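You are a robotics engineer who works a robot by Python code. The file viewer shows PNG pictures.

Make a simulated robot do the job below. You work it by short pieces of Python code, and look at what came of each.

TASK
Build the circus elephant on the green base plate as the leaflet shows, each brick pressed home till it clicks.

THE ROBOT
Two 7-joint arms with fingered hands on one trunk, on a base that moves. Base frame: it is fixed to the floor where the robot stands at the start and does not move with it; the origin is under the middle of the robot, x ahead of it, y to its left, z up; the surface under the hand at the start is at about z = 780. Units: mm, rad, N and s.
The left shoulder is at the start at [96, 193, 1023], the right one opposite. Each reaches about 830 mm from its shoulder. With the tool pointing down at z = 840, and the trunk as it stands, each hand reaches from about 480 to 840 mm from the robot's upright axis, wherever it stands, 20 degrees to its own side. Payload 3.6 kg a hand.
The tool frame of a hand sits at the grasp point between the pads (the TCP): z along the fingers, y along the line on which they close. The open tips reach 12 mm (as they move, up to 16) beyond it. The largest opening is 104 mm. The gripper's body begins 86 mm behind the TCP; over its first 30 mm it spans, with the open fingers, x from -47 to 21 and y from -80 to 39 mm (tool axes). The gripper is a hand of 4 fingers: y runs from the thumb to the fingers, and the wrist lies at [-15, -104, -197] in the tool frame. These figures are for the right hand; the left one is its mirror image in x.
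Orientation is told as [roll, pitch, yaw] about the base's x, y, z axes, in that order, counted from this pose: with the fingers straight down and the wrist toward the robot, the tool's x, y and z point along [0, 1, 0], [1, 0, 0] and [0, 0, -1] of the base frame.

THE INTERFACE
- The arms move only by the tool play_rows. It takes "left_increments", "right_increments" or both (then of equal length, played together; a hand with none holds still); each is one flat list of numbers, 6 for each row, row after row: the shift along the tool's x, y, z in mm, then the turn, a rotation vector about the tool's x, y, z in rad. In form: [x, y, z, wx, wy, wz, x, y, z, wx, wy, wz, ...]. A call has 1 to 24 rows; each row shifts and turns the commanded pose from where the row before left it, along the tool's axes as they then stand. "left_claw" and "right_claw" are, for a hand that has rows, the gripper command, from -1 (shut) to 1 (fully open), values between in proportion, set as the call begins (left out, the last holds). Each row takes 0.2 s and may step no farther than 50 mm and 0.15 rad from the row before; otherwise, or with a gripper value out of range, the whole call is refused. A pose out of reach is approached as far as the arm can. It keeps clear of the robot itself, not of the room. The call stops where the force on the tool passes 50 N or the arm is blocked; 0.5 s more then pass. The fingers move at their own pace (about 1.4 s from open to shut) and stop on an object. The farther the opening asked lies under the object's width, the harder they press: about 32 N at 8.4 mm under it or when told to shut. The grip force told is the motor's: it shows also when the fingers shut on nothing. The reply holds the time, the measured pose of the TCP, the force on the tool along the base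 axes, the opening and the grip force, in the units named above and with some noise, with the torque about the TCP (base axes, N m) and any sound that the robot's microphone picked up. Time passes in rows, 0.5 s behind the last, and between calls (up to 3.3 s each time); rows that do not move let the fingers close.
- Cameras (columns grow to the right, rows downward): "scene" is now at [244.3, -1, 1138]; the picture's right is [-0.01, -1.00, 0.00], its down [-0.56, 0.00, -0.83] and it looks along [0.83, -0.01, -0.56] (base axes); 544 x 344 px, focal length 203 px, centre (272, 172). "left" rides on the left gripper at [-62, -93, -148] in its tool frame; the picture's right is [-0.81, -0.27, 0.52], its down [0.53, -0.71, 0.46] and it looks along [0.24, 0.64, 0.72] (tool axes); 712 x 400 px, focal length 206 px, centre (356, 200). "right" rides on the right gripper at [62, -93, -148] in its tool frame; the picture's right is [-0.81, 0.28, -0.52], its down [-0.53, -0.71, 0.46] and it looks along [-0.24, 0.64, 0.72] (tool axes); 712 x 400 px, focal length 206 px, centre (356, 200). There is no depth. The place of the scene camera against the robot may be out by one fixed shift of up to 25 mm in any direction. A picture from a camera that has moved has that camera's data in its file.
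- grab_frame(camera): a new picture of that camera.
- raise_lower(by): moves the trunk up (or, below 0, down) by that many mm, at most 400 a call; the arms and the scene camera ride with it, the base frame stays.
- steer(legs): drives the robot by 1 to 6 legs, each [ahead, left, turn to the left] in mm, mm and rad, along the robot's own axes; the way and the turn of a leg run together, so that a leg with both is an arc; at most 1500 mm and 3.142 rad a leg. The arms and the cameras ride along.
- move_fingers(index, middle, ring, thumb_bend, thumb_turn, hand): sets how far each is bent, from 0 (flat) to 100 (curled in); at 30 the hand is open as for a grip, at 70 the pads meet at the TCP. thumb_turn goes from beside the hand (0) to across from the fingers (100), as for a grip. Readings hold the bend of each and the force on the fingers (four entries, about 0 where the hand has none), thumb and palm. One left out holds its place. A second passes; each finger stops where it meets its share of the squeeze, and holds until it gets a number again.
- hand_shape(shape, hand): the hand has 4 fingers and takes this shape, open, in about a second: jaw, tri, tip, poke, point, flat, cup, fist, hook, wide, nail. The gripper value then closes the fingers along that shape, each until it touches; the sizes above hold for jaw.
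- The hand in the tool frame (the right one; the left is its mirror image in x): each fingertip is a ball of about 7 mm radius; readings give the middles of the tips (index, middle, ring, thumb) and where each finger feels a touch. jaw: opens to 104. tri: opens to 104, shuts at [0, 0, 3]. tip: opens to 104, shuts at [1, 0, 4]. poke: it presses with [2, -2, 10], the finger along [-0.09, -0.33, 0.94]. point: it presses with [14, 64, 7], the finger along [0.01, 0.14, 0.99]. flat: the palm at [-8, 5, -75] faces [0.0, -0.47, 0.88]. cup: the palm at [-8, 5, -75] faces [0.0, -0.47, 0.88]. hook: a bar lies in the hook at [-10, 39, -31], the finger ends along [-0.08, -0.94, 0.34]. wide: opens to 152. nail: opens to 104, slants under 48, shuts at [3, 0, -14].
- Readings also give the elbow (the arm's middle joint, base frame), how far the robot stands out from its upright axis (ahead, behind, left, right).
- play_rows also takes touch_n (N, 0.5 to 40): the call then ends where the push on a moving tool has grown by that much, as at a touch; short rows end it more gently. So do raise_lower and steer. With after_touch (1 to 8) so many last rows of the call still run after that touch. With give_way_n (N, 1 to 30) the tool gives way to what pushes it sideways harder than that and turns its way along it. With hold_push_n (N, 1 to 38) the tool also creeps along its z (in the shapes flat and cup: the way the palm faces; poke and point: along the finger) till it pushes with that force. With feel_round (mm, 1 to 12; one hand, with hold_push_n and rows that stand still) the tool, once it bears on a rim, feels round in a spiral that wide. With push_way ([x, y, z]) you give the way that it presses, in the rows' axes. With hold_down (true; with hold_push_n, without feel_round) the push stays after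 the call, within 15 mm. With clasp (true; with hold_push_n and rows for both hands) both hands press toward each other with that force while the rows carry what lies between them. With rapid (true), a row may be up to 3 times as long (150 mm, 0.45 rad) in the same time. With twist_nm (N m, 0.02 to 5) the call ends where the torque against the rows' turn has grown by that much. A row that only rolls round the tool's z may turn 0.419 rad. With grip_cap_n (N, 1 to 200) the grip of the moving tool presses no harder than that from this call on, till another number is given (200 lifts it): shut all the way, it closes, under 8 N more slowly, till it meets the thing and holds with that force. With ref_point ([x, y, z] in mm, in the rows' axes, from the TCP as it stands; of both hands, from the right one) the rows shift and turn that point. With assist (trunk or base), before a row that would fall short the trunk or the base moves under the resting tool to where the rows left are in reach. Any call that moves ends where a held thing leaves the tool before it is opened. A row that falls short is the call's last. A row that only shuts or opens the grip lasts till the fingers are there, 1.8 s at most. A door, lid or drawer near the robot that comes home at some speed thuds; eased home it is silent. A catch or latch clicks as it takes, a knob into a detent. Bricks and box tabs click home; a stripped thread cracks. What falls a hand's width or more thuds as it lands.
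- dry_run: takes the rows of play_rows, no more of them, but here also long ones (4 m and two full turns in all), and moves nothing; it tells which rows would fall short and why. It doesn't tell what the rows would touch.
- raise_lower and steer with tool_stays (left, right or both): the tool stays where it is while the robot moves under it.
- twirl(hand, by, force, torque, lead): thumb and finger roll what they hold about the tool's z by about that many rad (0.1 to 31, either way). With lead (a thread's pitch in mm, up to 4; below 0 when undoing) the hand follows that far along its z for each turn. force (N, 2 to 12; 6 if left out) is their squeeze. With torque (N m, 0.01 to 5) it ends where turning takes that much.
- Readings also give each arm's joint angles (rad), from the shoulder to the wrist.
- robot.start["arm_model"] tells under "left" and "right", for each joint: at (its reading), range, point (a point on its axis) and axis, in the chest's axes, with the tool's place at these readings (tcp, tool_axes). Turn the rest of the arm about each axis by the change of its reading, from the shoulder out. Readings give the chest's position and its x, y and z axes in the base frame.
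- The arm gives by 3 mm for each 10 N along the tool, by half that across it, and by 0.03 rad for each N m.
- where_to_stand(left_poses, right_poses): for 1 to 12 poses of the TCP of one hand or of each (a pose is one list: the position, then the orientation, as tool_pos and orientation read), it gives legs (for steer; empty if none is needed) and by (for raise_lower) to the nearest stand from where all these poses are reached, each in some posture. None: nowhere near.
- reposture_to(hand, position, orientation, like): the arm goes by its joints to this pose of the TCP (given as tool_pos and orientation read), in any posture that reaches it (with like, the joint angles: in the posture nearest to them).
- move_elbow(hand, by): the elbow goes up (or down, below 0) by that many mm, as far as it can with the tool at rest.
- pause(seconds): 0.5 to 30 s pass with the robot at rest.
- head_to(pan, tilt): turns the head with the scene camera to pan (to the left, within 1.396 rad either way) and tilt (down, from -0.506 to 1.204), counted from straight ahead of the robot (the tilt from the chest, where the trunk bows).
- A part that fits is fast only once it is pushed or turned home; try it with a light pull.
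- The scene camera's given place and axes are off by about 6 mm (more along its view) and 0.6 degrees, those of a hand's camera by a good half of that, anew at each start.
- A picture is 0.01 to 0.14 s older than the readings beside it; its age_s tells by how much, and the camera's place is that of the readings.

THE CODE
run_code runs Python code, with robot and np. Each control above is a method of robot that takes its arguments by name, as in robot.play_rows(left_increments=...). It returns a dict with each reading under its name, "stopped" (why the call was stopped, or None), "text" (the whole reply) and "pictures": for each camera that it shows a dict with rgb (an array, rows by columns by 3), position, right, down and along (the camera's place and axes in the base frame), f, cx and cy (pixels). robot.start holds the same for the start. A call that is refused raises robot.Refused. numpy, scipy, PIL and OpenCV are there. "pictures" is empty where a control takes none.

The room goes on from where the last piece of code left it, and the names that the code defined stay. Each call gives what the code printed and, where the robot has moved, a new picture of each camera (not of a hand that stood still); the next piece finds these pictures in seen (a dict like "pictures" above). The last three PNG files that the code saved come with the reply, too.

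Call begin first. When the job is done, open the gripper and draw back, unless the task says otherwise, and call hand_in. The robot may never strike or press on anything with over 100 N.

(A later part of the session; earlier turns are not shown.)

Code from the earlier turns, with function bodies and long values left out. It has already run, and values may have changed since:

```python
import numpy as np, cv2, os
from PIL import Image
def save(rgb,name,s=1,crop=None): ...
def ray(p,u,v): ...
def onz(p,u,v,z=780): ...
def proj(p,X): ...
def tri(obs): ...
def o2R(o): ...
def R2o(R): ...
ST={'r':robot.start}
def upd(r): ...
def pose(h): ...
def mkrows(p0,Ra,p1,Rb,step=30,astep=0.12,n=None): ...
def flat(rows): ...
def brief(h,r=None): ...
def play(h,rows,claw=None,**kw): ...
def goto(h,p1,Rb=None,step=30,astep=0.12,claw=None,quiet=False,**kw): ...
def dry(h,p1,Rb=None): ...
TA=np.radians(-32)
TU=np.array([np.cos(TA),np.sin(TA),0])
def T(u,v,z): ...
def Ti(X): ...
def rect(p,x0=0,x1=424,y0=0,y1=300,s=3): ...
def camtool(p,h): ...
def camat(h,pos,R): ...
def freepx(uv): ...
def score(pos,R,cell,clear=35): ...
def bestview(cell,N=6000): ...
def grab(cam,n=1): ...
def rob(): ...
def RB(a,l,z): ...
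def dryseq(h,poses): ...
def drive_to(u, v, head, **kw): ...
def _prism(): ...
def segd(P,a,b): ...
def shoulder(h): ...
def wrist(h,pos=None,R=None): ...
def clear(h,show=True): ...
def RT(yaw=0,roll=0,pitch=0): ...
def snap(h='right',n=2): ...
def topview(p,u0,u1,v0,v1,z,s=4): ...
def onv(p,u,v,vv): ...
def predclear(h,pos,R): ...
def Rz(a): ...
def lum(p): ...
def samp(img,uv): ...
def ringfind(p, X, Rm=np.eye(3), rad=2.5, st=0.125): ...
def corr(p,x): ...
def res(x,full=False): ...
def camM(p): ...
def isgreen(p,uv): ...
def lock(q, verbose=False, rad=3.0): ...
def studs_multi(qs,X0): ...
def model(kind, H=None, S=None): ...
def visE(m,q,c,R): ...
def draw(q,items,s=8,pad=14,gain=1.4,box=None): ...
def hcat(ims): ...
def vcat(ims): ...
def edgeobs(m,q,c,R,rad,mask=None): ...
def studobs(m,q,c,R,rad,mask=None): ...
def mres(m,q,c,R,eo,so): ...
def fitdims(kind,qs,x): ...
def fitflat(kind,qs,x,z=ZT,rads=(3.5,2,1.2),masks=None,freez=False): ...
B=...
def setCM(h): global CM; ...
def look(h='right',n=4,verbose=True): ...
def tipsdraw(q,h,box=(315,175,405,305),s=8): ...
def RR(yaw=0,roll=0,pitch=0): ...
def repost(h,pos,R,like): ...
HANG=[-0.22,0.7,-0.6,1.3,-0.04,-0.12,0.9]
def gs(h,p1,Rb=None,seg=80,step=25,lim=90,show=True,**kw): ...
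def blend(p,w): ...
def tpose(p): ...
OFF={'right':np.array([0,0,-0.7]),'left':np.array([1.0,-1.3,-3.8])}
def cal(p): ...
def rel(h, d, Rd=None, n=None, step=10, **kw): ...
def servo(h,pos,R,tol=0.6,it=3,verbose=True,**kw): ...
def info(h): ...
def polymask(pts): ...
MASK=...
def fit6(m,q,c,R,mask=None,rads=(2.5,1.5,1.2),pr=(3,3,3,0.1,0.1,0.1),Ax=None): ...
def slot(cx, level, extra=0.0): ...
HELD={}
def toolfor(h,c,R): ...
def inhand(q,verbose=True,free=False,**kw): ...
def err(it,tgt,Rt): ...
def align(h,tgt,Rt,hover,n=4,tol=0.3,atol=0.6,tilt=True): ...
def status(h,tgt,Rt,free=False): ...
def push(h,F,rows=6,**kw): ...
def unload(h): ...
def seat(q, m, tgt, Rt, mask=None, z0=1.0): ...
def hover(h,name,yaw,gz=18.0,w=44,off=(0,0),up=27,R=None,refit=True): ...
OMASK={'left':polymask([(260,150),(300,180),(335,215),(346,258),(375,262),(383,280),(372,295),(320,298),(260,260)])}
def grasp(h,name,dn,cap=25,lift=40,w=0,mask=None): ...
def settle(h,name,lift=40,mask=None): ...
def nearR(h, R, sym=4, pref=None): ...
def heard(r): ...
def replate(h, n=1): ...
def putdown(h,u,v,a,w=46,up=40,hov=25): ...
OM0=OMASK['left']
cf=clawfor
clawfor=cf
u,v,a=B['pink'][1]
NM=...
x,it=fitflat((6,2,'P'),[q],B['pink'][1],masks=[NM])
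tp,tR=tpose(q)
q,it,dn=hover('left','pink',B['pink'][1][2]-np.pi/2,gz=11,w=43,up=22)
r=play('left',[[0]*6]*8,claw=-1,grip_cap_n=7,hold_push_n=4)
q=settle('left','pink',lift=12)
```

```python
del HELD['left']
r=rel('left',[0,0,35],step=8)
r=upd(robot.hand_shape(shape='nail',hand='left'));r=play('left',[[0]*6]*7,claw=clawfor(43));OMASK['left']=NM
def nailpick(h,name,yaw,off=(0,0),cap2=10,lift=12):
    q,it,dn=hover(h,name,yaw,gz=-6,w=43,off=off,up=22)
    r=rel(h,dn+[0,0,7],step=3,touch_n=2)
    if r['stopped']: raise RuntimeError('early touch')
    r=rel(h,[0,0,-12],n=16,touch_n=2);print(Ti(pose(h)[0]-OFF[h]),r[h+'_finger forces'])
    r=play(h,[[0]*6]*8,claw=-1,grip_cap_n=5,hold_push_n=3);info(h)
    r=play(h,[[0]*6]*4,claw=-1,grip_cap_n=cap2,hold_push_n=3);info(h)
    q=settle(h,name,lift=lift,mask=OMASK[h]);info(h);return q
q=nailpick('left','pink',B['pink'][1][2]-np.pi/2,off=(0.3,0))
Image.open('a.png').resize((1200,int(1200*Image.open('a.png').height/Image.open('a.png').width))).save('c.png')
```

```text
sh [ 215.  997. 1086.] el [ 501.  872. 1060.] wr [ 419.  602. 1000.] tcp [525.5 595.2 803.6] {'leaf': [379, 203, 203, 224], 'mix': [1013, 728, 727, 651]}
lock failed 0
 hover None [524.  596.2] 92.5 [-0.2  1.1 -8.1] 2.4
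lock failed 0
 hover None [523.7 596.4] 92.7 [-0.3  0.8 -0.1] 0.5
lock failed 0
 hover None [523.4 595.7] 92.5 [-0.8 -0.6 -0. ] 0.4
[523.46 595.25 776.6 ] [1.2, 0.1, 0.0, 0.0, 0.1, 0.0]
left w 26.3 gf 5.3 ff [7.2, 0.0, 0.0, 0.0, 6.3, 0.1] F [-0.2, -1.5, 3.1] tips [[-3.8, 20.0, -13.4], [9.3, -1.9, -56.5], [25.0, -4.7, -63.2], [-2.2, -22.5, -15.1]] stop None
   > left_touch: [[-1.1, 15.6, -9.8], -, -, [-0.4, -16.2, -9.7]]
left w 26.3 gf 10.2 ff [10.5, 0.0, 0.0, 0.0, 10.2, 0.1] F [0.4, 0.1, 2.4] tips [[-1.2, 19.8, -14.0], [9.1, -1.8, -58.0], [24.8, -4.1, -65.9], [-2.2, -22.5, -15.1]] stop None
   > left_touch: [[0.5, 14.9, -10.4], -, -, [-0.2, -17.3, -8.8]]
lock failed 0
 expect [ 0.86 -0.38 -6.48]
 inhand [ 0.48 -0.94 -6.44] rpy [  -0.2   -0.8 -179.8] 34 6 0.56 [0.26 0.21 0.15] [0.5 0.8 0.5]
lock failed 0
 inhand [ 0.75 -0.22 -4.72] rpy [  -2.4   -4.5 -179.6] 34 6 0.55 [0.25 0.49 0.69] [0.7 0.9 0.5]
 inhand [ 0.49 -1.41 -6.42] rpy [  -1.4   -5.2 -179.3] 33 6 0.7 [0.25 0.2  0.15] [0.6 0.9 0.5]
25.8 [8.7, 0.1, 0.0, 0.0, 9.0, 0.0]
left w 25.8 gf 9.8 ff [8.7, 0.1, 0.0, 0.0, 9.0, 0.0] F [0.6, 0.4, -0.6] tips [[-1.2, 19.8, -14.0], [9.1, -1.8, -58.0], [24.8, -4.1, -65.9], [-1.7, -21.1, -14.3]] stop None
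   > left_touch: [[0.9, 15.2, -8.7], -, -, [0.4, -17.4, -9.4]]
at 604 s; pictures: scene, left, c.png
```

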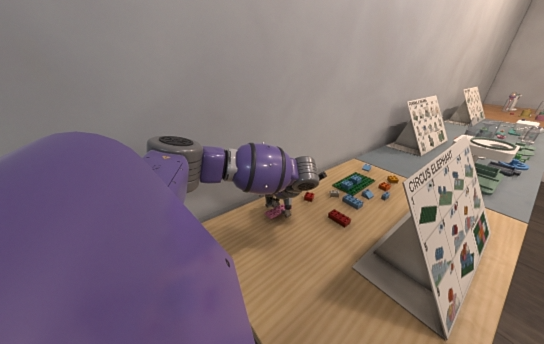

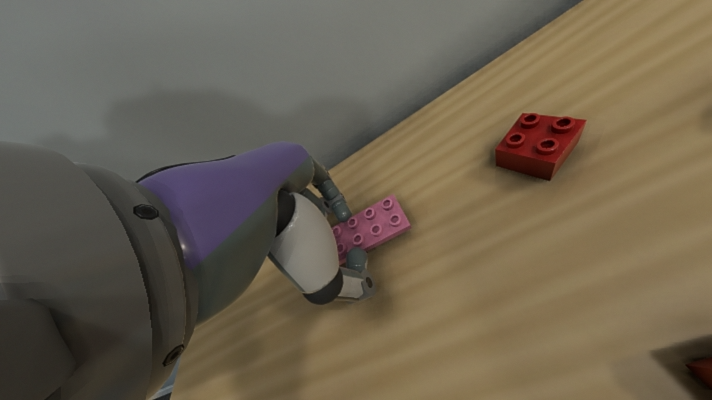

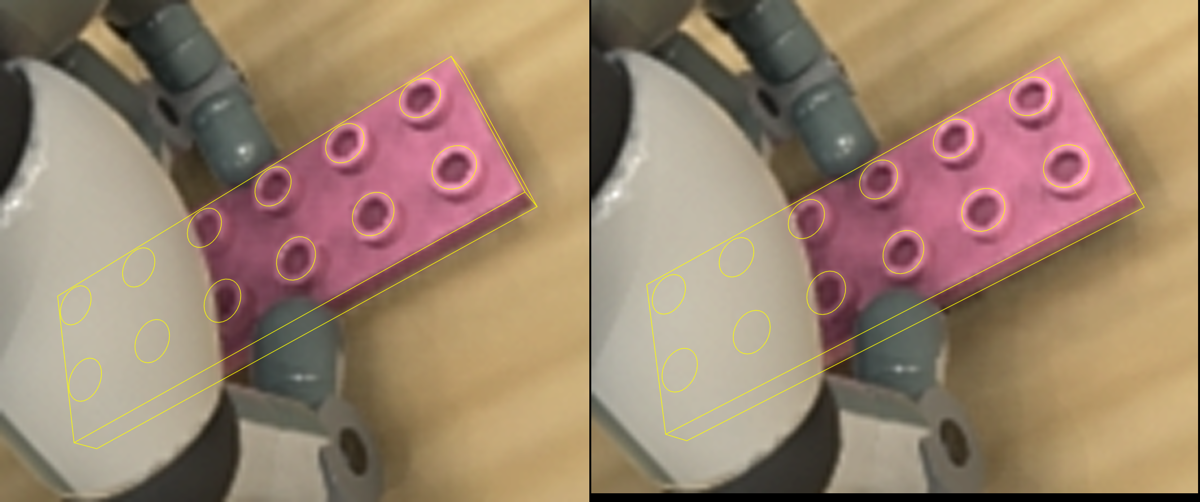

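```python
def chk(h):
    r=ST['r'];print(' grip',r[h+'_width'],r[h+'_finger forces'],heard(r));assert r[h+'_width']>18 and r[h+'_finger forces'][4]>2,'lost it'
r=rel('left',[0,0,25],step=6);chk('left')
r=gs('left',T(566,525,812),RT(0.0),step=12);chk('left')
r=drive_to(130,1120,TA+np.radians(-139),tool_stays='left');clear('left');chk('left')
r=drive_to(185,1078,rob()[1],tool_stays='left');clear('left');chk('left')
r=gs('left',T(566,385,812),RT(0.0),step=12);chk('left')
r=drive_to(246,1046,rob()[1],tool_stays='left');clear('left');chk('left')
q=look('left',4,False);it=inhand(q,free=True);save(draw(q,[it],6,30),'c.png')
print(predclear('left',T(566,280,776),RT(0)))
```

```text
grip 25.8 [8.8, 0.0, 0.0, 0.0, 8.9, 0.1] []
sh [ 215.  997. 1086.] el [ 471.  832. 1014.] wr [ 462.  541. 1011.] tcp [566.8 524.5 814.3] {'leaf': [346, 241, 241, 255], 'mix': [964, 678, 676, 599]}
 grip 25.4 [9.2, 0.0, 0.1, 0.0, 9.2, 0.0] []
turn None
robot [ 127.26 1119.56    0.  ] -2.4254946393618146 None [260.0, 281.0, 787.0, 484.0]
sh [ 190.  921. 1087.] el [ 399.  728. 1220.] wr [ 459.  539. 1010.] tcp [564.1 522.3 813.4] {'leaf': [269, 219, 238, 252], 'mix': [895, 675, 673, 596]}
 grip 25.0 [9.1, 0.0, 0.0, 0.0, 9.1, 0.0] []
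robot [ 182.46 1080.47    0.  ] -2.427494639361815 None [260.0, 281.0, 717.0, 485.0]
sh [ 247.  878. 1086.] el [ 439.  694. 1252.] wr [ 459.  540. 1010.] tcp [564.5 523.  813.7] {'leaf': [267, 232, 239, 252], 'mix': [880, 676, 674, 597]}
 grip 25.0 [9.0, 0.1, 0.0, 0.1, 9.1, 0.0] []
sh [ 248.  878. 1086.] el [ 444.  645. 1161.] wr [ 463.  401. 1011.] tcp [566.1 385.8 813.4] {'leaf': [229, 233, 242, 256], 'mix': [805, 544, 543, 467]}
 grip 25.0 [9.1, 0.0, 0.0, 0.0, 9.2, 0.0] []
robot [ 245.71 1046.06    0.  ] -2.427494639361815 None [332.0, 281.0, 754.0, 484.0]
sh [ 309.  844. 1086.] el [ 500.  620. 1194.] wr [ 460.  398. 1010.] tcp [563.5 384.7 812.7] {'leaf': [252, 240, 240, 254], 'mix': [803, 541, 540, 464]}
 grip 25.0 [9.1, 0.0, 0.0, 0.0, 9.1, 0.1] []
 inhand [ 0.63 -1.85 -4.9 ] rpy [  8.7  -6.5 178.3] 19 0 0.82 [2.99 1.39 2.14] [1.6 4.3 2.8]
{'el': array([ 440.,  560., 1090.]), 'D': 581, 'leaf': [193, 221, 250, 244], 'mix': [705, 439]}
at 623 s; pictures: scene, right, left, c.png
```

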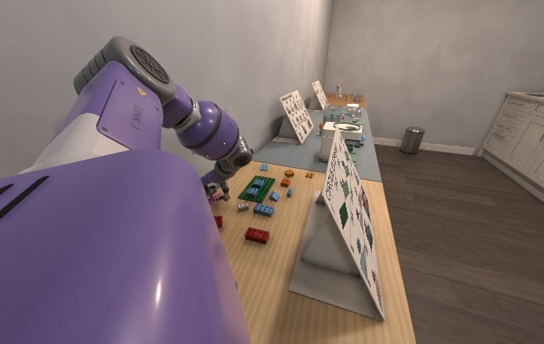

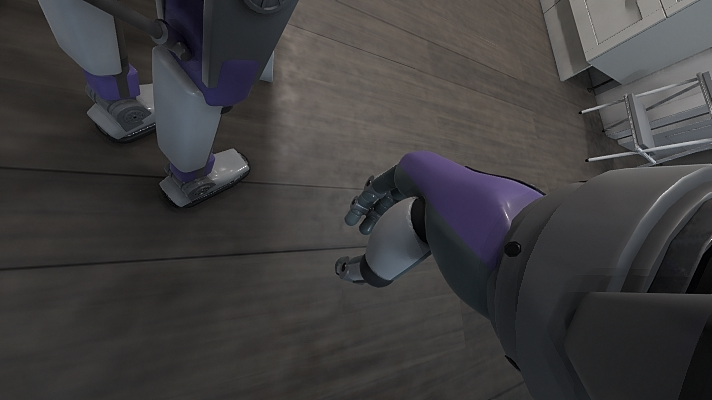

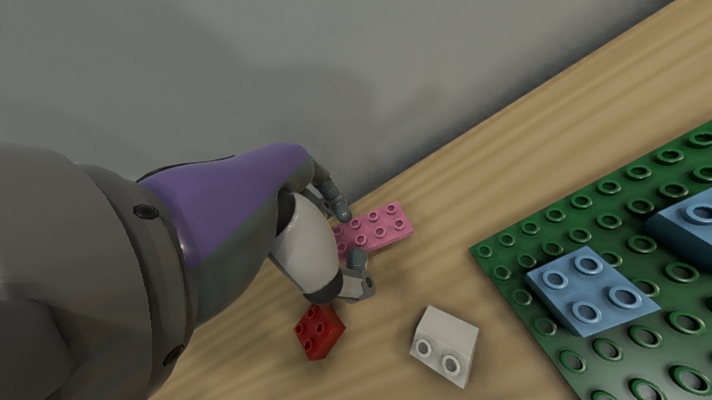

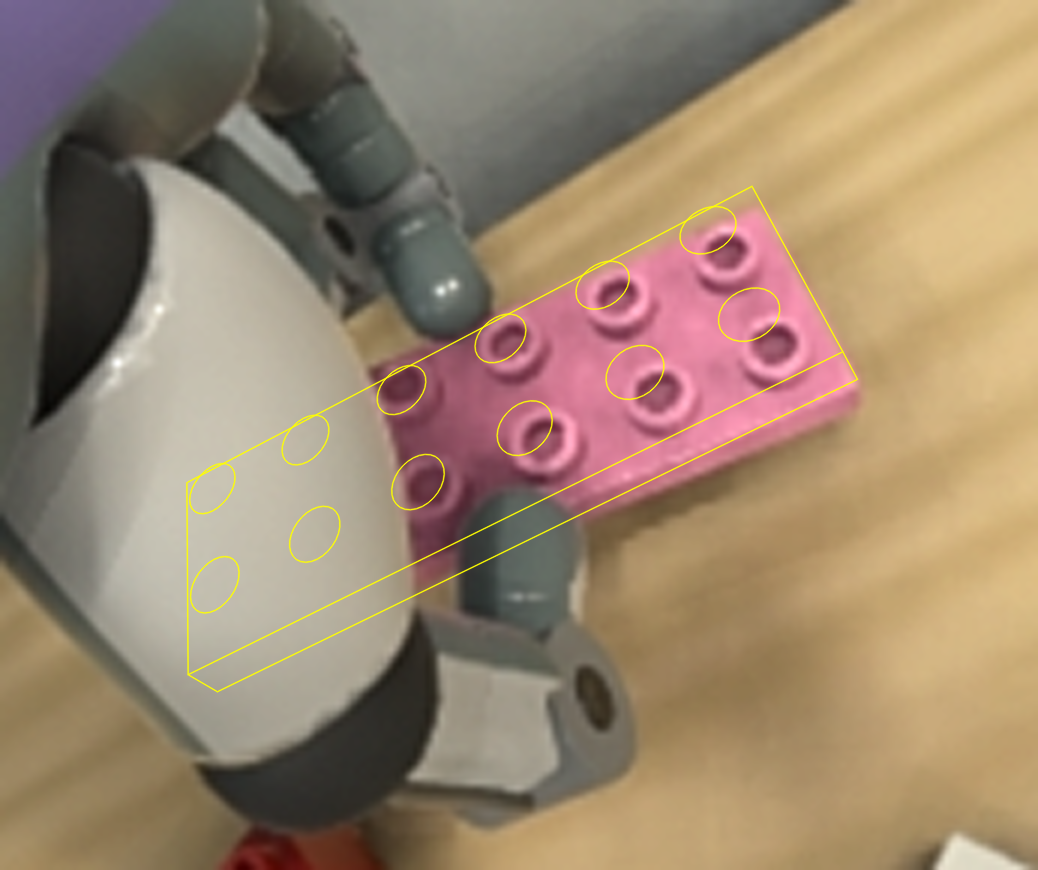

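```python
r=gs('left',T(577,285,806),RT(0.0),step=12);chk('left')
r=rel('left',[0,0,-15],step=3,touch_n=2);print(r['stopped'])
r=rel('left',[0,0,-18],n=24,touch_n=2);print(r['stopped'],Ti(pose('left')[0]-OFF['left']));chk('left')
assert r['stopped']
r=play('left',[[0]*6]*6,claw=clawfor(42));del HELD['left'];print(heard(r))
r=rel('left',[0,0,40],step=6)
q=look('left');x,it=fitflat((6,2,'P'),[q],[577,285,np.pi/2-0.03],masks=[NM],rads=(5,3,1.5,1.2));print(x);B['pink']=(B['pink'][0],x[:3]);save(draw(q,[it],6,30),'c.png')
r=gs('left',T(540,330,860),RT(-0.5))
r=upd(robot.hand_shape(shape='tri',hand='left'));r=play('left',[[0]*6]*6,claw=clawfor(45));OMASK['left']=OM0
```

```text
sh [ 309.  844. 1086.] el [ 482.  586. 1051.] wr [ 476.  301. 1003.] tcp [580.  285.2 806.5] {'leaf': [219, 256, 256, 270], 'mix': [732, 453, 453, 380]}
 grip 24.5 [9.0, 0.0, 0.0, 0.0, 9.1, 0.1] []
None
None [578.11 285.68 778.4 ]
 grip 24.4 [9.8, 0.0, 0.0, 0.1, 10.0, 0.0] []
Traceback (most recent call last):
  File "code78", line 5, in <module>
    assert r['stopped']
           ~^^^^^^^^^^^
AssertionError
at 632 s; pictures: scene, left
```

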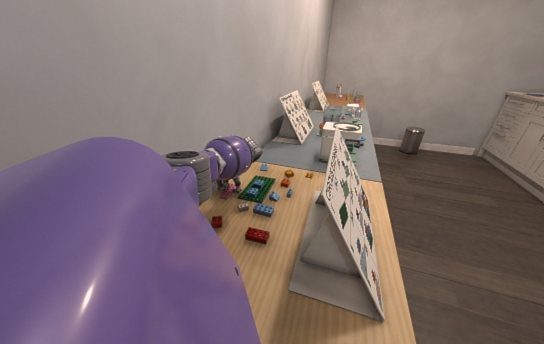

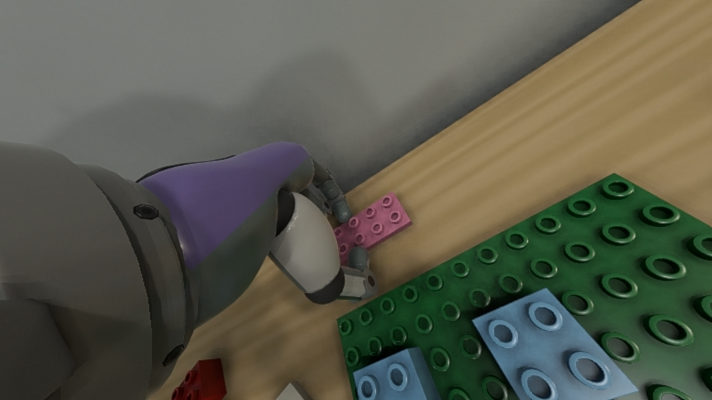

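```python
print(ST['r']['left_wrist_force'])
r=rel('left',[0,0,-4],n=8,touch_n=1.5);print(r['stopped'],Ti(pose('left')[0]-OFF['left']),r['left_wrist_force'])
r=play('left',[[0]*6]*6,claw=clawfor(42));del HELD['left'];print(heard(r))
r=rel('left',[0,0,40],step=6)
q=look('left');x,it=fitflat((6,2,'P'),[q],[578,285,np.pi/2-0.03],masks=[NM],rads=(5,3,1.5,1.2));print(x);B['pink']=(B['pink'][0],x[:3]);save(draw(q,[it],6,30),'c.png')
r=gs('left',T(540,330,860),RT(-0.5))
r=upd(robot.hand_shape(shape='tri',hand='left'));r=play('left',[[0]*6]*6,claw=clawfor(45));OMASK['left']=OM0
```

```text
[0.2, -0.2, 0.2]
stopped in row 3 (left hand): the force on the tool changed by as much as was asked; the commanded pose now lies on the row's line, as far along as the tool got [578.03 285.62 778.4 ] [0.0, 0.4, 1.9]
[]
lock 29 0.09 shift [ 0.41  0.18 -1.03] [0.74 0.11 0.22]
[577.95 283.1    1.59 781.7 ]
sh [ 310.  845. 1090.] el [ 504.  635. 1217.] wr [ 456.  392. 1059.] tcp [539.5 329.4 861.7] {'leaf': [260, 232, 232, 203], 'mix': [825, 543, 504, 455]}
at 644 s; pictures: scene, left, c.png
```

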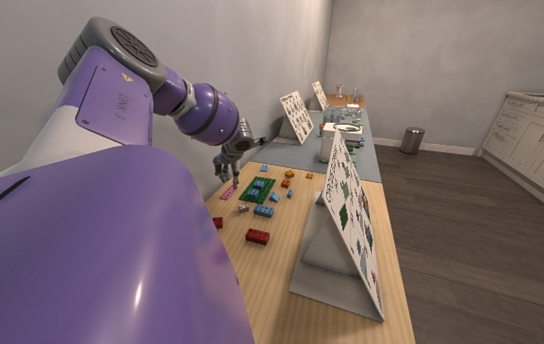

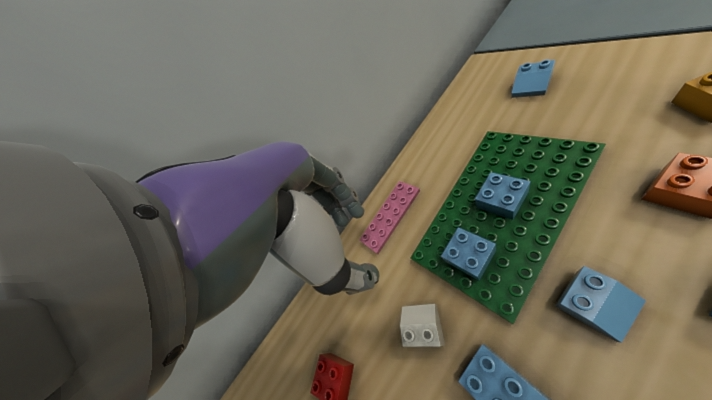

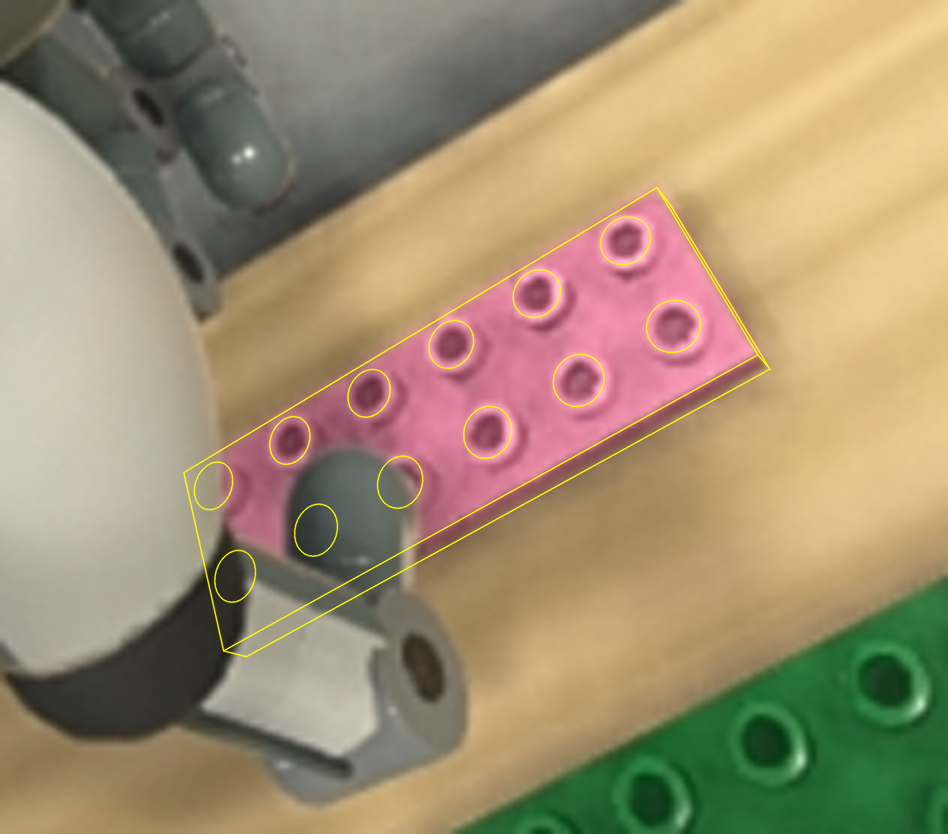

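```python
q=replate('left');q=lock(q,True)
r=gs('left',T(510,400,860),RT(-0.9))
r=drive_to(185,1078,rob()[1],tool_stays='left');clear('left')
q,it,dn=hover('left','red',B['red'][1][2]-np.pi,gz=16,w=46)
q=grasp('left','red',dn,cap=18,lift=45);chk('left')
a_new=B['red'][1][2]-np.radians(28.8)
r=gs('left',T(400,370,850),RT(-1.5))
q,it=putdown('left',346,316,np.pi/2,up=35);save(draw(q,[it],6,40),'c.png');os.remove('a.png')
```

```text
plate 42 [478.27 224.3  792.6 ] -87.24
lock 41 0.02 shift [0.1  1.1  0.68] [ 0.15 -0.   -0.08]
sh [ 310.  845. 1090.] el [ 515.  683. 1264.] wr [ 459.  490. 1056.] tcp [510.3 398.2 859.4] {'leaf': [276, 235, 235, 179], 'mix': [889, 635, 555, 561]}
robot [ 185.87 1074.46    0.  ] -2.4254946393618146 None [272.0, 280.0, 790.0, 483.0]
sh [ 250.  875. 1091.] el [ 457.  700. 1253.] wr [ 458.  489. 1057.] tcp [510.  397.6 859.6] {'leaf': [272, 235, 235, 179], 'mix': [888, 634, 554, 559]}
sh [ 250.  876. 1091.] el [ 485.  743. 1248.] wr [ 483.  554. 1026.] tcp [520.  454.6 829.9] {'leaf': [288, 260, 254, 200], 'mix': [931, 697, 615, 633]}
 hover 15 [516.9 454.9] 118.7 [ 0.3 -0.  -8.6] 0.4
 hover 16 [517.1 454.5] 118.5 [ 0.1 -1.   1. ] 0.3
 hover 15 [517.1 454.4] 118.3 [-0.6 -0.1  0.4] 0.3
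left w 26.5 gf 17.9 ff [7.5, 9.1, 0.0, 0.1, 16.6, 0.1] F [-0.5, 0.1, 1.5] tips [[-9.2, 20.3, 4.6], [8.7, 20.3, 4.1], [25.7, -4.6, -66.7], [-0.4, -21.4, 1.3]] stop None
   > left_touch: [[-8.7, 14.6, 4.4], [9.4, 15.2, 4.5], -, [0.0, -16.6, 3.2]]
 expect [ 1.03 -0.19 15.06]
 inhand [ 1.75 -1.03 15.07] rpy [   2.    -0.9 -153. ] 31 0 0.61 [0.22 0.37 0.15] [1.1 0.8 0.6]
 inhand [ 2.19  0.03 17.22] rpy [   1.1   -1.4 -151.9] 31 2 1.47 [0.45 0.91 1.33] [0.8 0.7 0.5]
 inhand [ 1.54 -1.23 15.08] rpy [   1.    -1.5 -151.6] 31 2 1.68 [0.21 0.35 0.15] [0.8 0.7 0.5]
25.4 [7.6, 8.3, 0.0, 0.1, 16.0, 0.0]
 grip 25.4 [7.6, 8.3, 0.0, 0.1, 16.0, 0.0] []
sh [ 250.  876. 1091.] el [ 415.  670. 1258.] wr [ 409.  474. 1047.] tcp [401.3 369.4 850. ] {'leaf': [255, 185, 148, 110], 'mix': [856, 608, 499, 577]}
sh [ 250.  876. 1091.] el [ 371.  622. 1235.] wr [ 361.  423. 1025.] tcp [346.6 314.9 830.4] {'leaf': [217, 139, 91, 75], 'mix': [800, 548, 442, 531]}
 down [-0.4 -1.5  1. ] True
[] [-0.5, 0.5, -0.3]
lock failed 3
red [346.6 314.7] 89.8
at 672 s; pictures: scene, right, left, c.png
```

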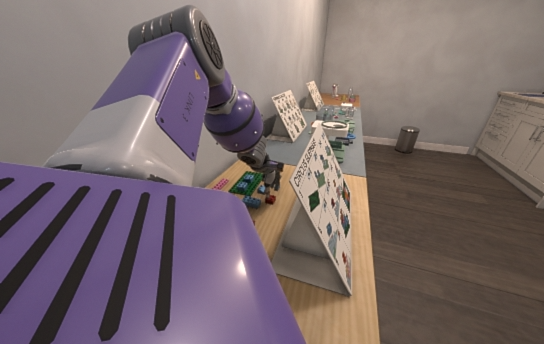

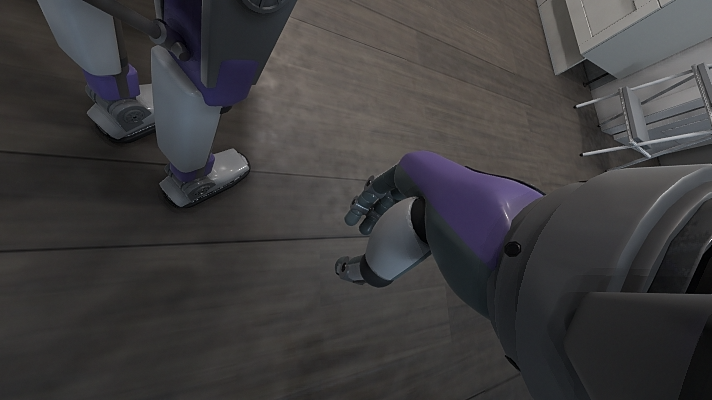

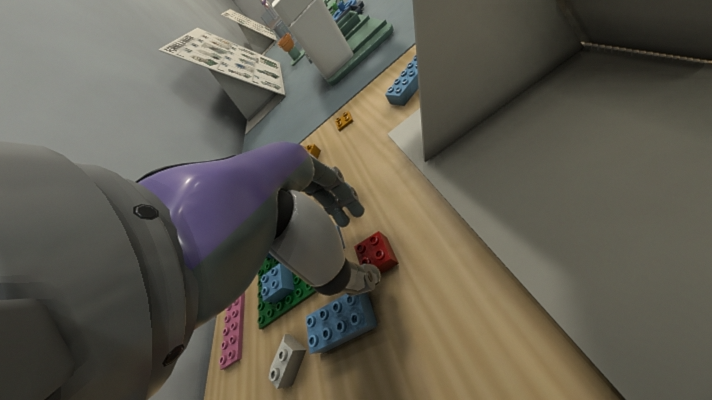

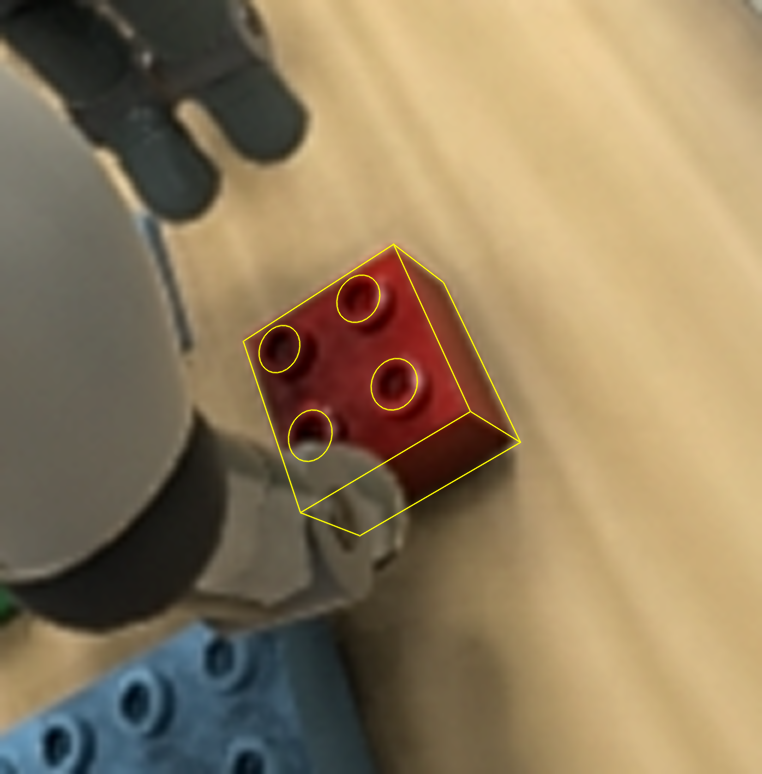

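```python
r=gs('left',T(430,400,870),RT(-1.6))
r=gs('left',T(430,450,950),RT(-1.6))
r=drive_to(130,1120,rob()[1],tool_stays='left');clear('left')
r=drive_to(60,1130,TA+np.radians(-107),tool_stays='left');clear('left')
r=gs('left',T(420,520,970),RT(-1.6))
r=upd(robot.raise_lower(by=190));print(r['stopped']);clear('left')
r=gs('left',T(330,620,1170),RT(-1.7));print(r['left_joint angles'],r['stands out'])
```

```text
sh [ 250.  875. 1091.] el [ 420.  692. 1281.] wr [ 449.  502. 1063.] tcp [430.3 399.2 866.3] {'leaf': [269, 225, 182, 146], 'mix': [886, 646, 531, 617]}
Traceback (most recent call last):
  File "code81", line 3, in <module>
    r=gs('left',T(430,450,950),RT(-1.6))
  File "code40", line 15, in gs
    if e>8 or ea>0.05: raise RuntimeError('fell short %.1f mm %.2f rad, joints %s'%(e,ea,r[h+'_joint angles']))
                       ^^^^^^^^^^^^^^^^^^^^^^^^^^^^^^^^^^^^^^^^^^^^^^^^^^^^^^^^^^^^^^^^^^^^^^^^^^^^^^^^^^^^^^^^
RuntimeError: fell short 19.5 mm 0.00 rad, joints [0.686, 2.559, -1.342, 1.936, 0.824, 0.169, 1.747]
at 676 s; pictures: scene, left
```

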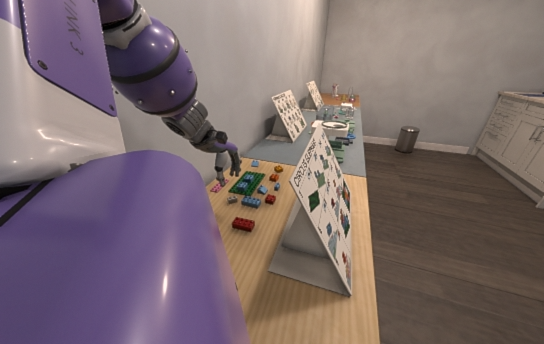

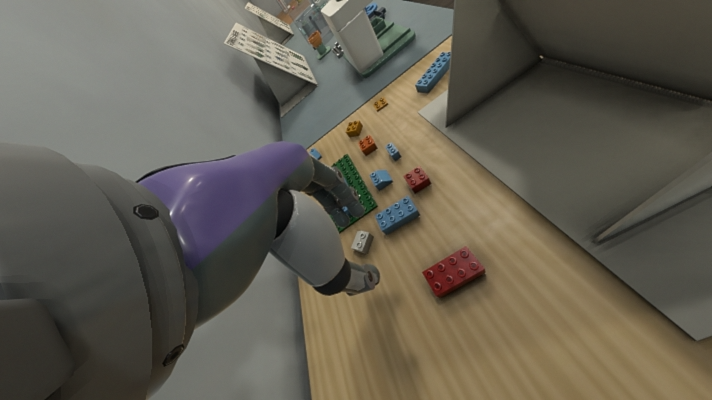

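```python
clear('left')
r=upd(robot.move_elbow(hand='left',by=-90));print(r['stopped'],r['left_joint angles']);clear('left')
r=gs('left',T(430,440,920),RT(-1.6));print(r['left_joint angles'])
r=drive_to(130,1120,rob()[1],tool_stays='left');clear('left')
r=drive_to(60,1130,TA+np.radians(-107),tool_stays='left');clear('left');print(r['left_joint angles'])
```

```text
sh [ 250.  875. 1091.] el [ 391.  741. 1334.] wr [ 450.  544. 1130.] tcp [431.  440.8 932.9] {'leaf': [288, 241, 213, 150], 'mix': [949, 702, 568, 670]}
None [0.873, 2.522, -1.326, 1.934, -0.443, 0.131, 2.922]
sh [ 250.  876. 1091.] el [ 429.  762. 1322.] wr [ 450.  544. 1130.] tcp [431.2 440.8 933.2] {'leaf': [294, 242, 214, 151], 'mix': [967, 702, 568, 671]}
sh [ 250.  876. 1091.] el [ 430.  749. 1315.] wr [ 446.  543. 1117.] tcp [429.2 439.1 920.7] {'leaf': [291, 233, 206, 145], 'mix': [953, 697, 566, 666]}
[0.841, 2.498, -1.332, 1.948, -0.433, 0.075, 2.918]
robot [ 134.48 1126.31    0.  ] -2.427494639361815 None [272.0, 280.0, 770.0, 483.0]
sh [ 195.  920. 1091.] el [ 407.  784. 1272.] wr [ 446.  543. 1117.] tcp [429.4 438.2 920.2] {'leaf': [313, 233, 206, 145], 'mix': [966, 697, 566, 665]}
turn None
robot [  59.78 1132.81    0.  ] -1.8534946393618146 None [618.0, 280.0, 610.0, 484.0]
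sh [ 221. 1001. 1091.] el [ 405.  804. 1248.] wr [ 453.  547. 1116.] tcp [436.8 442.1 919.4] {'leaf': [344, 239, 212, 151], 'mix': [976, 701, 571, 668]}
[-0.009, 2.32, -0.246, 1.323, -0.349, 0.38, 2.827]
at 688 s; pictures: scene, right, left
```

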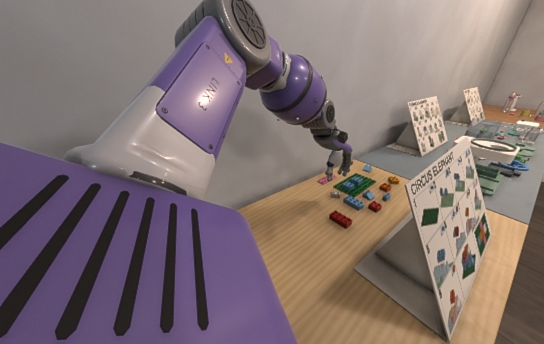

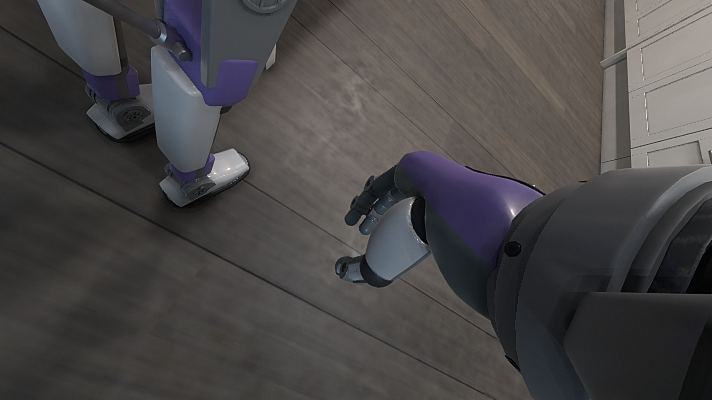

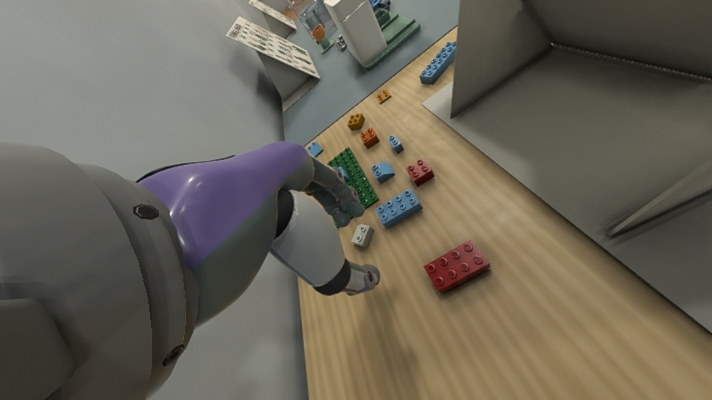

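```python
r=upd(robot.raise_lower(by=190));print(r['stopped'],r['left_joint angles']);clear('left')
print(dry('left',T(425,480,1190),RT(-1.6)))
r=gs('left',T(425,480,1190),RT(-1.6));print(r['left_joint angles'],r['stands out'])
```

```text
None [-0.667, 2.477, -0.25, 1.018, 0.199, 0.494, 2.531]
sh [ 236. 1055. 1287.] el [ 369.  801. 1415.] wr [ 453.  546. 1306.] tcp [ 435.9  442.2 1109.4] {'leaf': [452, 346, 221, 255], 'mix': [1038, 774, 598, 731]}
every row is in reach
left fingertips at the last pose, as now bent (base frame): [[1016.0, 226.0, 1186.0], [1031.0, 216.0, 1186.0], [1064.0, 238.0, 1245.0], [1056.0, 272.0, 1187.0]]
sh [ 236. 1055. 1287.] el [ 363.  847. 1486.] wr [ 444.  584. 1390.] tcp [ 426.8  479.9 1193.4] {'leaf': [508, 408, 250, 323], 'mix': [1111, 847, 661, 803]}
[-0.36, 2.559, -0.389, 1.227, 0.112, 0.541, 2.604] [585.0, 260.0, 590.0, 488.0]
at 693 s; pictures: scene, right, left
```

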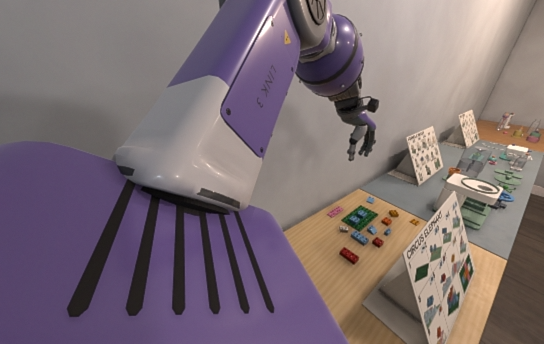

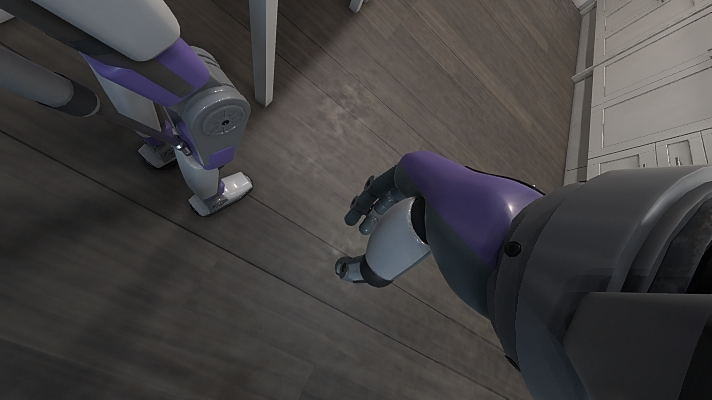

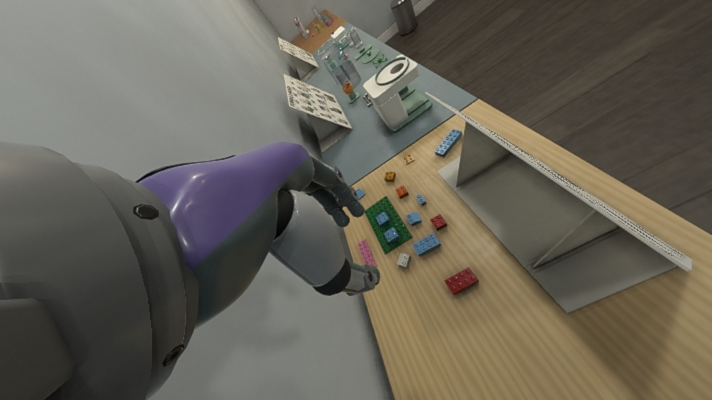

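```python
r=drive_to(-500,1130,rob()[1])
r=drive_to(-850,400,rob()[1])
r=repost('left',RB(30,360,600),RR(-0.3,0,0.35),HANG)
r=repost('right',RB(470,-220,1200),RR(0),[1.7,0.9,-1.0,1.9,-2.0,1.7,-2.2])
upd(robot.head_to(pan=-0.4,tilt=0.75));
```

```text
robot [-499.01 1139.4     0.  ] -1.8734946393618146 None [586.0, 260.0, 589.0, 489.0]
robot [-847.04  380.68    0.  ] -1.8624946393618145 None [586.0, 260.0, 590.0, 489.0]
left t 706.4 pos [123.1, 545.6, 600.1] ori [-0.002, 0.348, -2.722] F [0.5, -0.4, -0.9] w 45.8 gf 0.2 elb [243.2, 571.8, 1093.6] stop None
[-0.375, 0.859, -0.616, 1.356, -0.108, -0.138, 0.827] [260.0, 260.0, 497.0, 489.0]
right t 710.4 pos [-590.2, 692.6, 1200.5] ori [-0.001, -0.002, -2.418] F [-0.6, 0.0, 0.5] w 30.3 gf 0.2 elb [-542.0, 1033.6, 1274.0] stop None
[1.649, 1.023, -0.991, 2.061, -1.976, 1.627, -2.238] [530.0, 260.0, 498.0, 521.0]
at 712 s; pictures: scene, right, left
```

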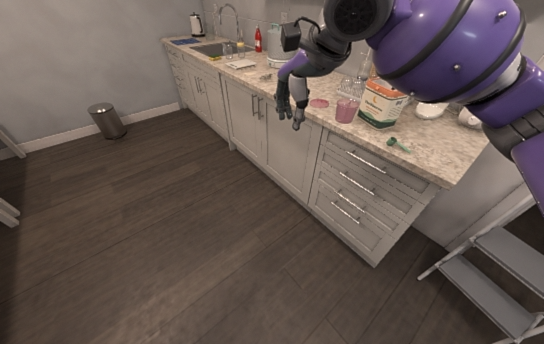

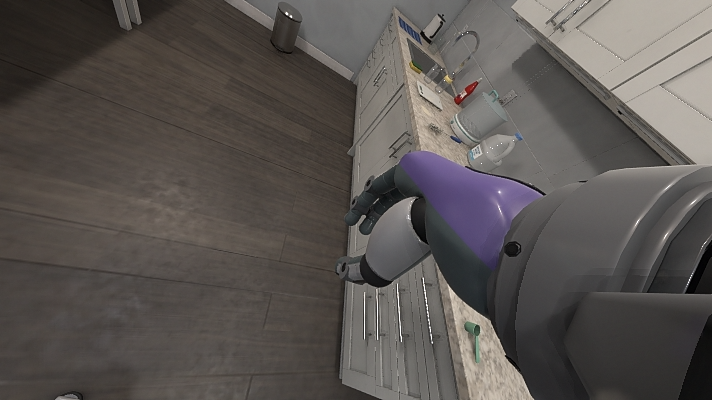

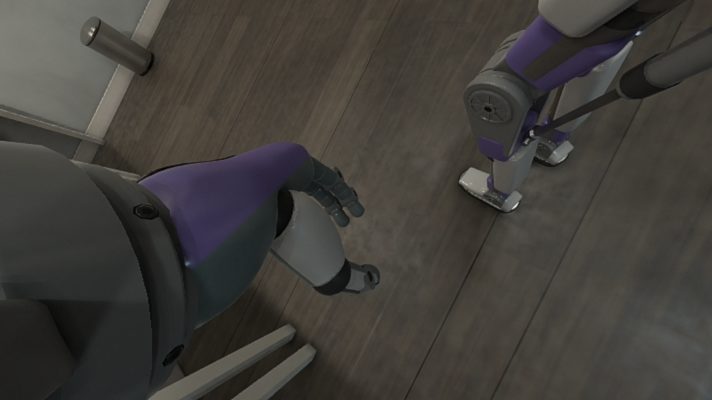

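```python
r=drive_to(-500,200,TA+np.radians(27));clear('right')
r=gs('right',RB(400,-330,1200),RT(0.1))
r=drive_to(-200,192,rob()[1]);clear('right')
r=upd(robot.raise_lower(by=-170));print(r['stopped'],r['right_joint angles'],Ti(r['left_tool_pos']));clear('right')
upd(robot.head_to(pan=-0.7,tilt=0.75));
```

```text
turn None
robot [-501.83  209.04    0.  ] 0.44950536063818547 None [529.0, 260.0, 499.0, 520.0]
sh [-394.   47. 1287.] el [-122. -101. 1275.] wr [ -71.  154. 1398.] tcp [  15.9  213.5 1201. ] {'leaf': [487, 447, 258, 440], 'mix': [416, 416, 436, 580]}
sh [-394.   47. 1286.] el [-190. -191. 1286.] wr [ -97.   59. 1397.] tcp [   4.    84.  1199.6] {'leaf': [590, 484, 276, 439], 'mix': [465, 465, 351, 530]}
robot [-205.89  185.13    0.  ] 0.44850536063818547 None [457.0, 260.0, 498.0, 566.0]
sh [ -99.   25. 1286.] el [ 106. -214. 1286.] wr [ 196.   37. 1396.] tcp [ 297.5   62.  1199.2] {'leaf': [407, 369, 193, 304], 'mix': [355, 355, 322, 477]}
None [1.445, 1.508, -0.346, 2.393, -1.806, 1.719, -2.025] [-335.61  523.5   431.  ]
sh [ -49.   50. 1106.] el [ 123. -213. 1109.] wr [ 197.   39. 1228.] tcp [ 298.2   63.7 1030.2] {'leaf': [283, 216, 113, 139], 'mix': [178, 178, 204, 341]}
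at 730 s; pictures: scene, right, left
```

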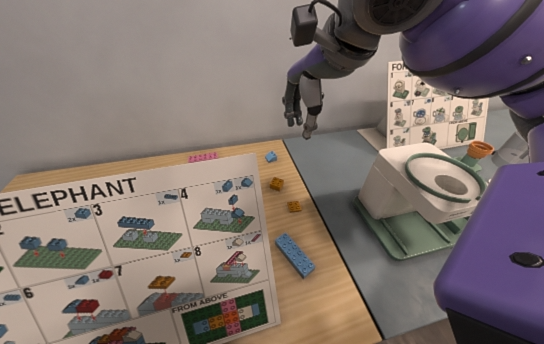

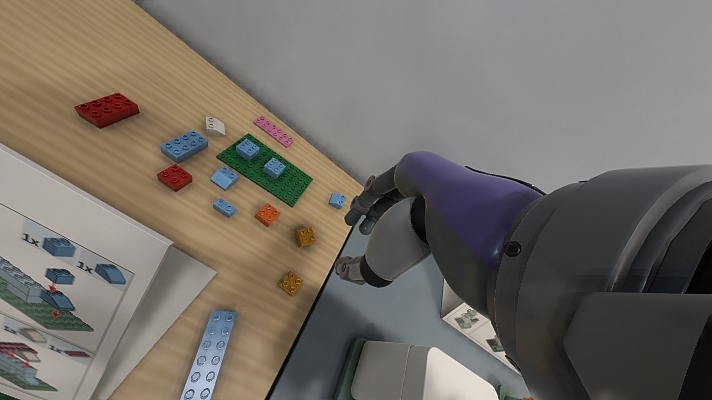

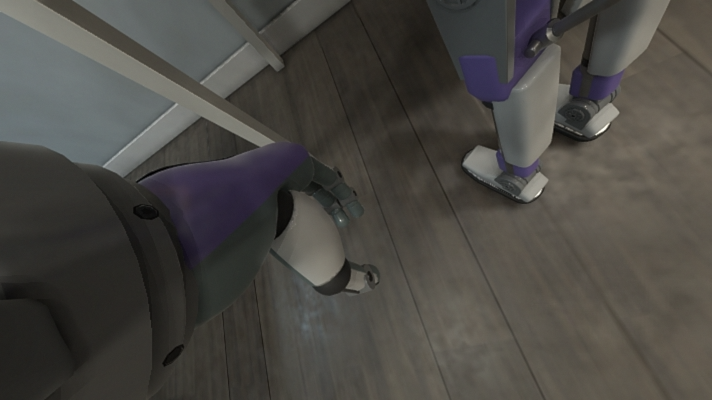

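```python
def mirror(m): return np.roll(m[:,::-1],(1,1),(0,1))
MASK['right']=mirror(MASK['left']);OMASK['right']=mirror(OM0);OMR=OMASK['right'];NMR=mirror(NM)
r=gs('right',T(250,40,980),RT(0.3),claw=clawfor(46))
q=cal(snap('right',4));
print(Ti(onz(q,*proj(q,T(177,97,801))[0],801)))
save(np.clip(topview(q,100,330,0,200,805.5,4)*1.2,0,255).astype(np.uint8),'b.png');Q26=q
```

```text
Traceback (most recent call last):
  File "code86", line 4, in <module>
    r=gs('right',T(250,40,980),RT(0.3),claw=clawfor(46))
  File "code40", line 15, in gs
    if e>8 or ea>0.05: raise RuntimeError('fell short %.1f mm %.2f rad, joints %s'%(e,ea,r[h+'_joint angles']))
                       ^^^^^^^^^^^^^^^^^^^^^^^^^^^^^^^^^^^^^^^^^^^^^^^^^^^^^^^^^^^^^^^^^^^^^^^^^^^^^^^^^^^^^^^^
RuntimeError: fell short 30.4 mm 0.08 rad, joints [1.401, 1.908, -0.548, 2.512, -1.728, 1.216, -2.096]
at 731 s; pictures: scene, right
```

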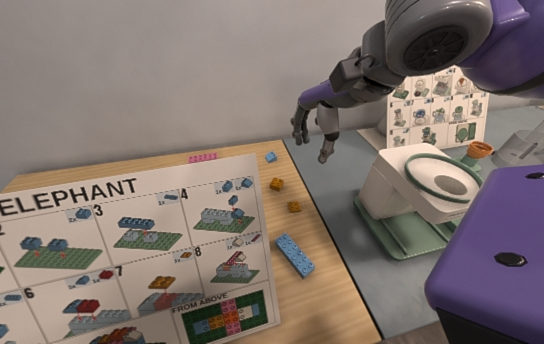

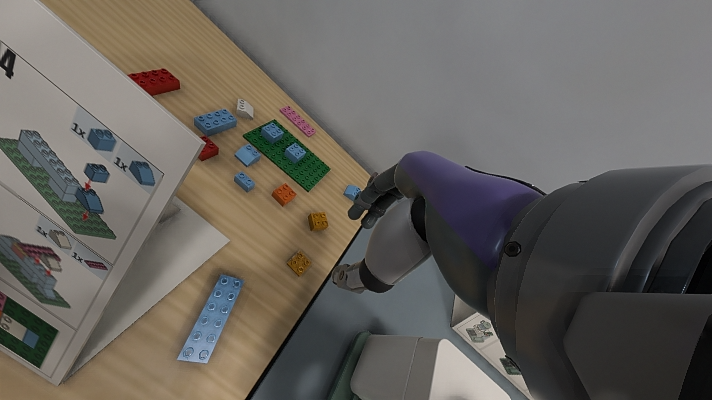

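```python
q=lock(cal(snap('right',4)),True)
save(np.clip(topview(q,100,330,0,200,805.5,4)*1.2,0,255).astype(np.uint8),'b.png');Q26=q
r=rel('right',50*TU,step=20);clear('right')
r=drive_to(-335,185,rob()[1],tool_stays='right');clear('right');print(r['right_joint angles'])
```

```text
lock 20 0.11 shift [ 0.41 -0.1  -1.  ] [-0.1  -0.    0.09]
sh [ -50.   47. 1108.] el [  76. -235. 1153.] wr [ 222.   12. 1198.] tcp [ 319.5   49.3 1000.4] {'leaf': [289, 208, 136, 121], 'mix': [221, 225, 179, 300]}
robot [-333.99  186.33    0.  ] 0.45050536063818547 None [595.0, 276.0, 490.0, 554.0]
sh [-179.   48. 1109.] el [  43. -169. 1059.] wr [ 224.   12. 1197.] tcp [321.6  48.8 999.5] {'leaf': [345, 208, 137, 120], 'mix': [145, 145, 178, 299]}
[1.47, 1.23, -0.449, 1.826, -2.051, 1.562, -2.567]
at 736 s; pictures: scene, right, left, b.png
```

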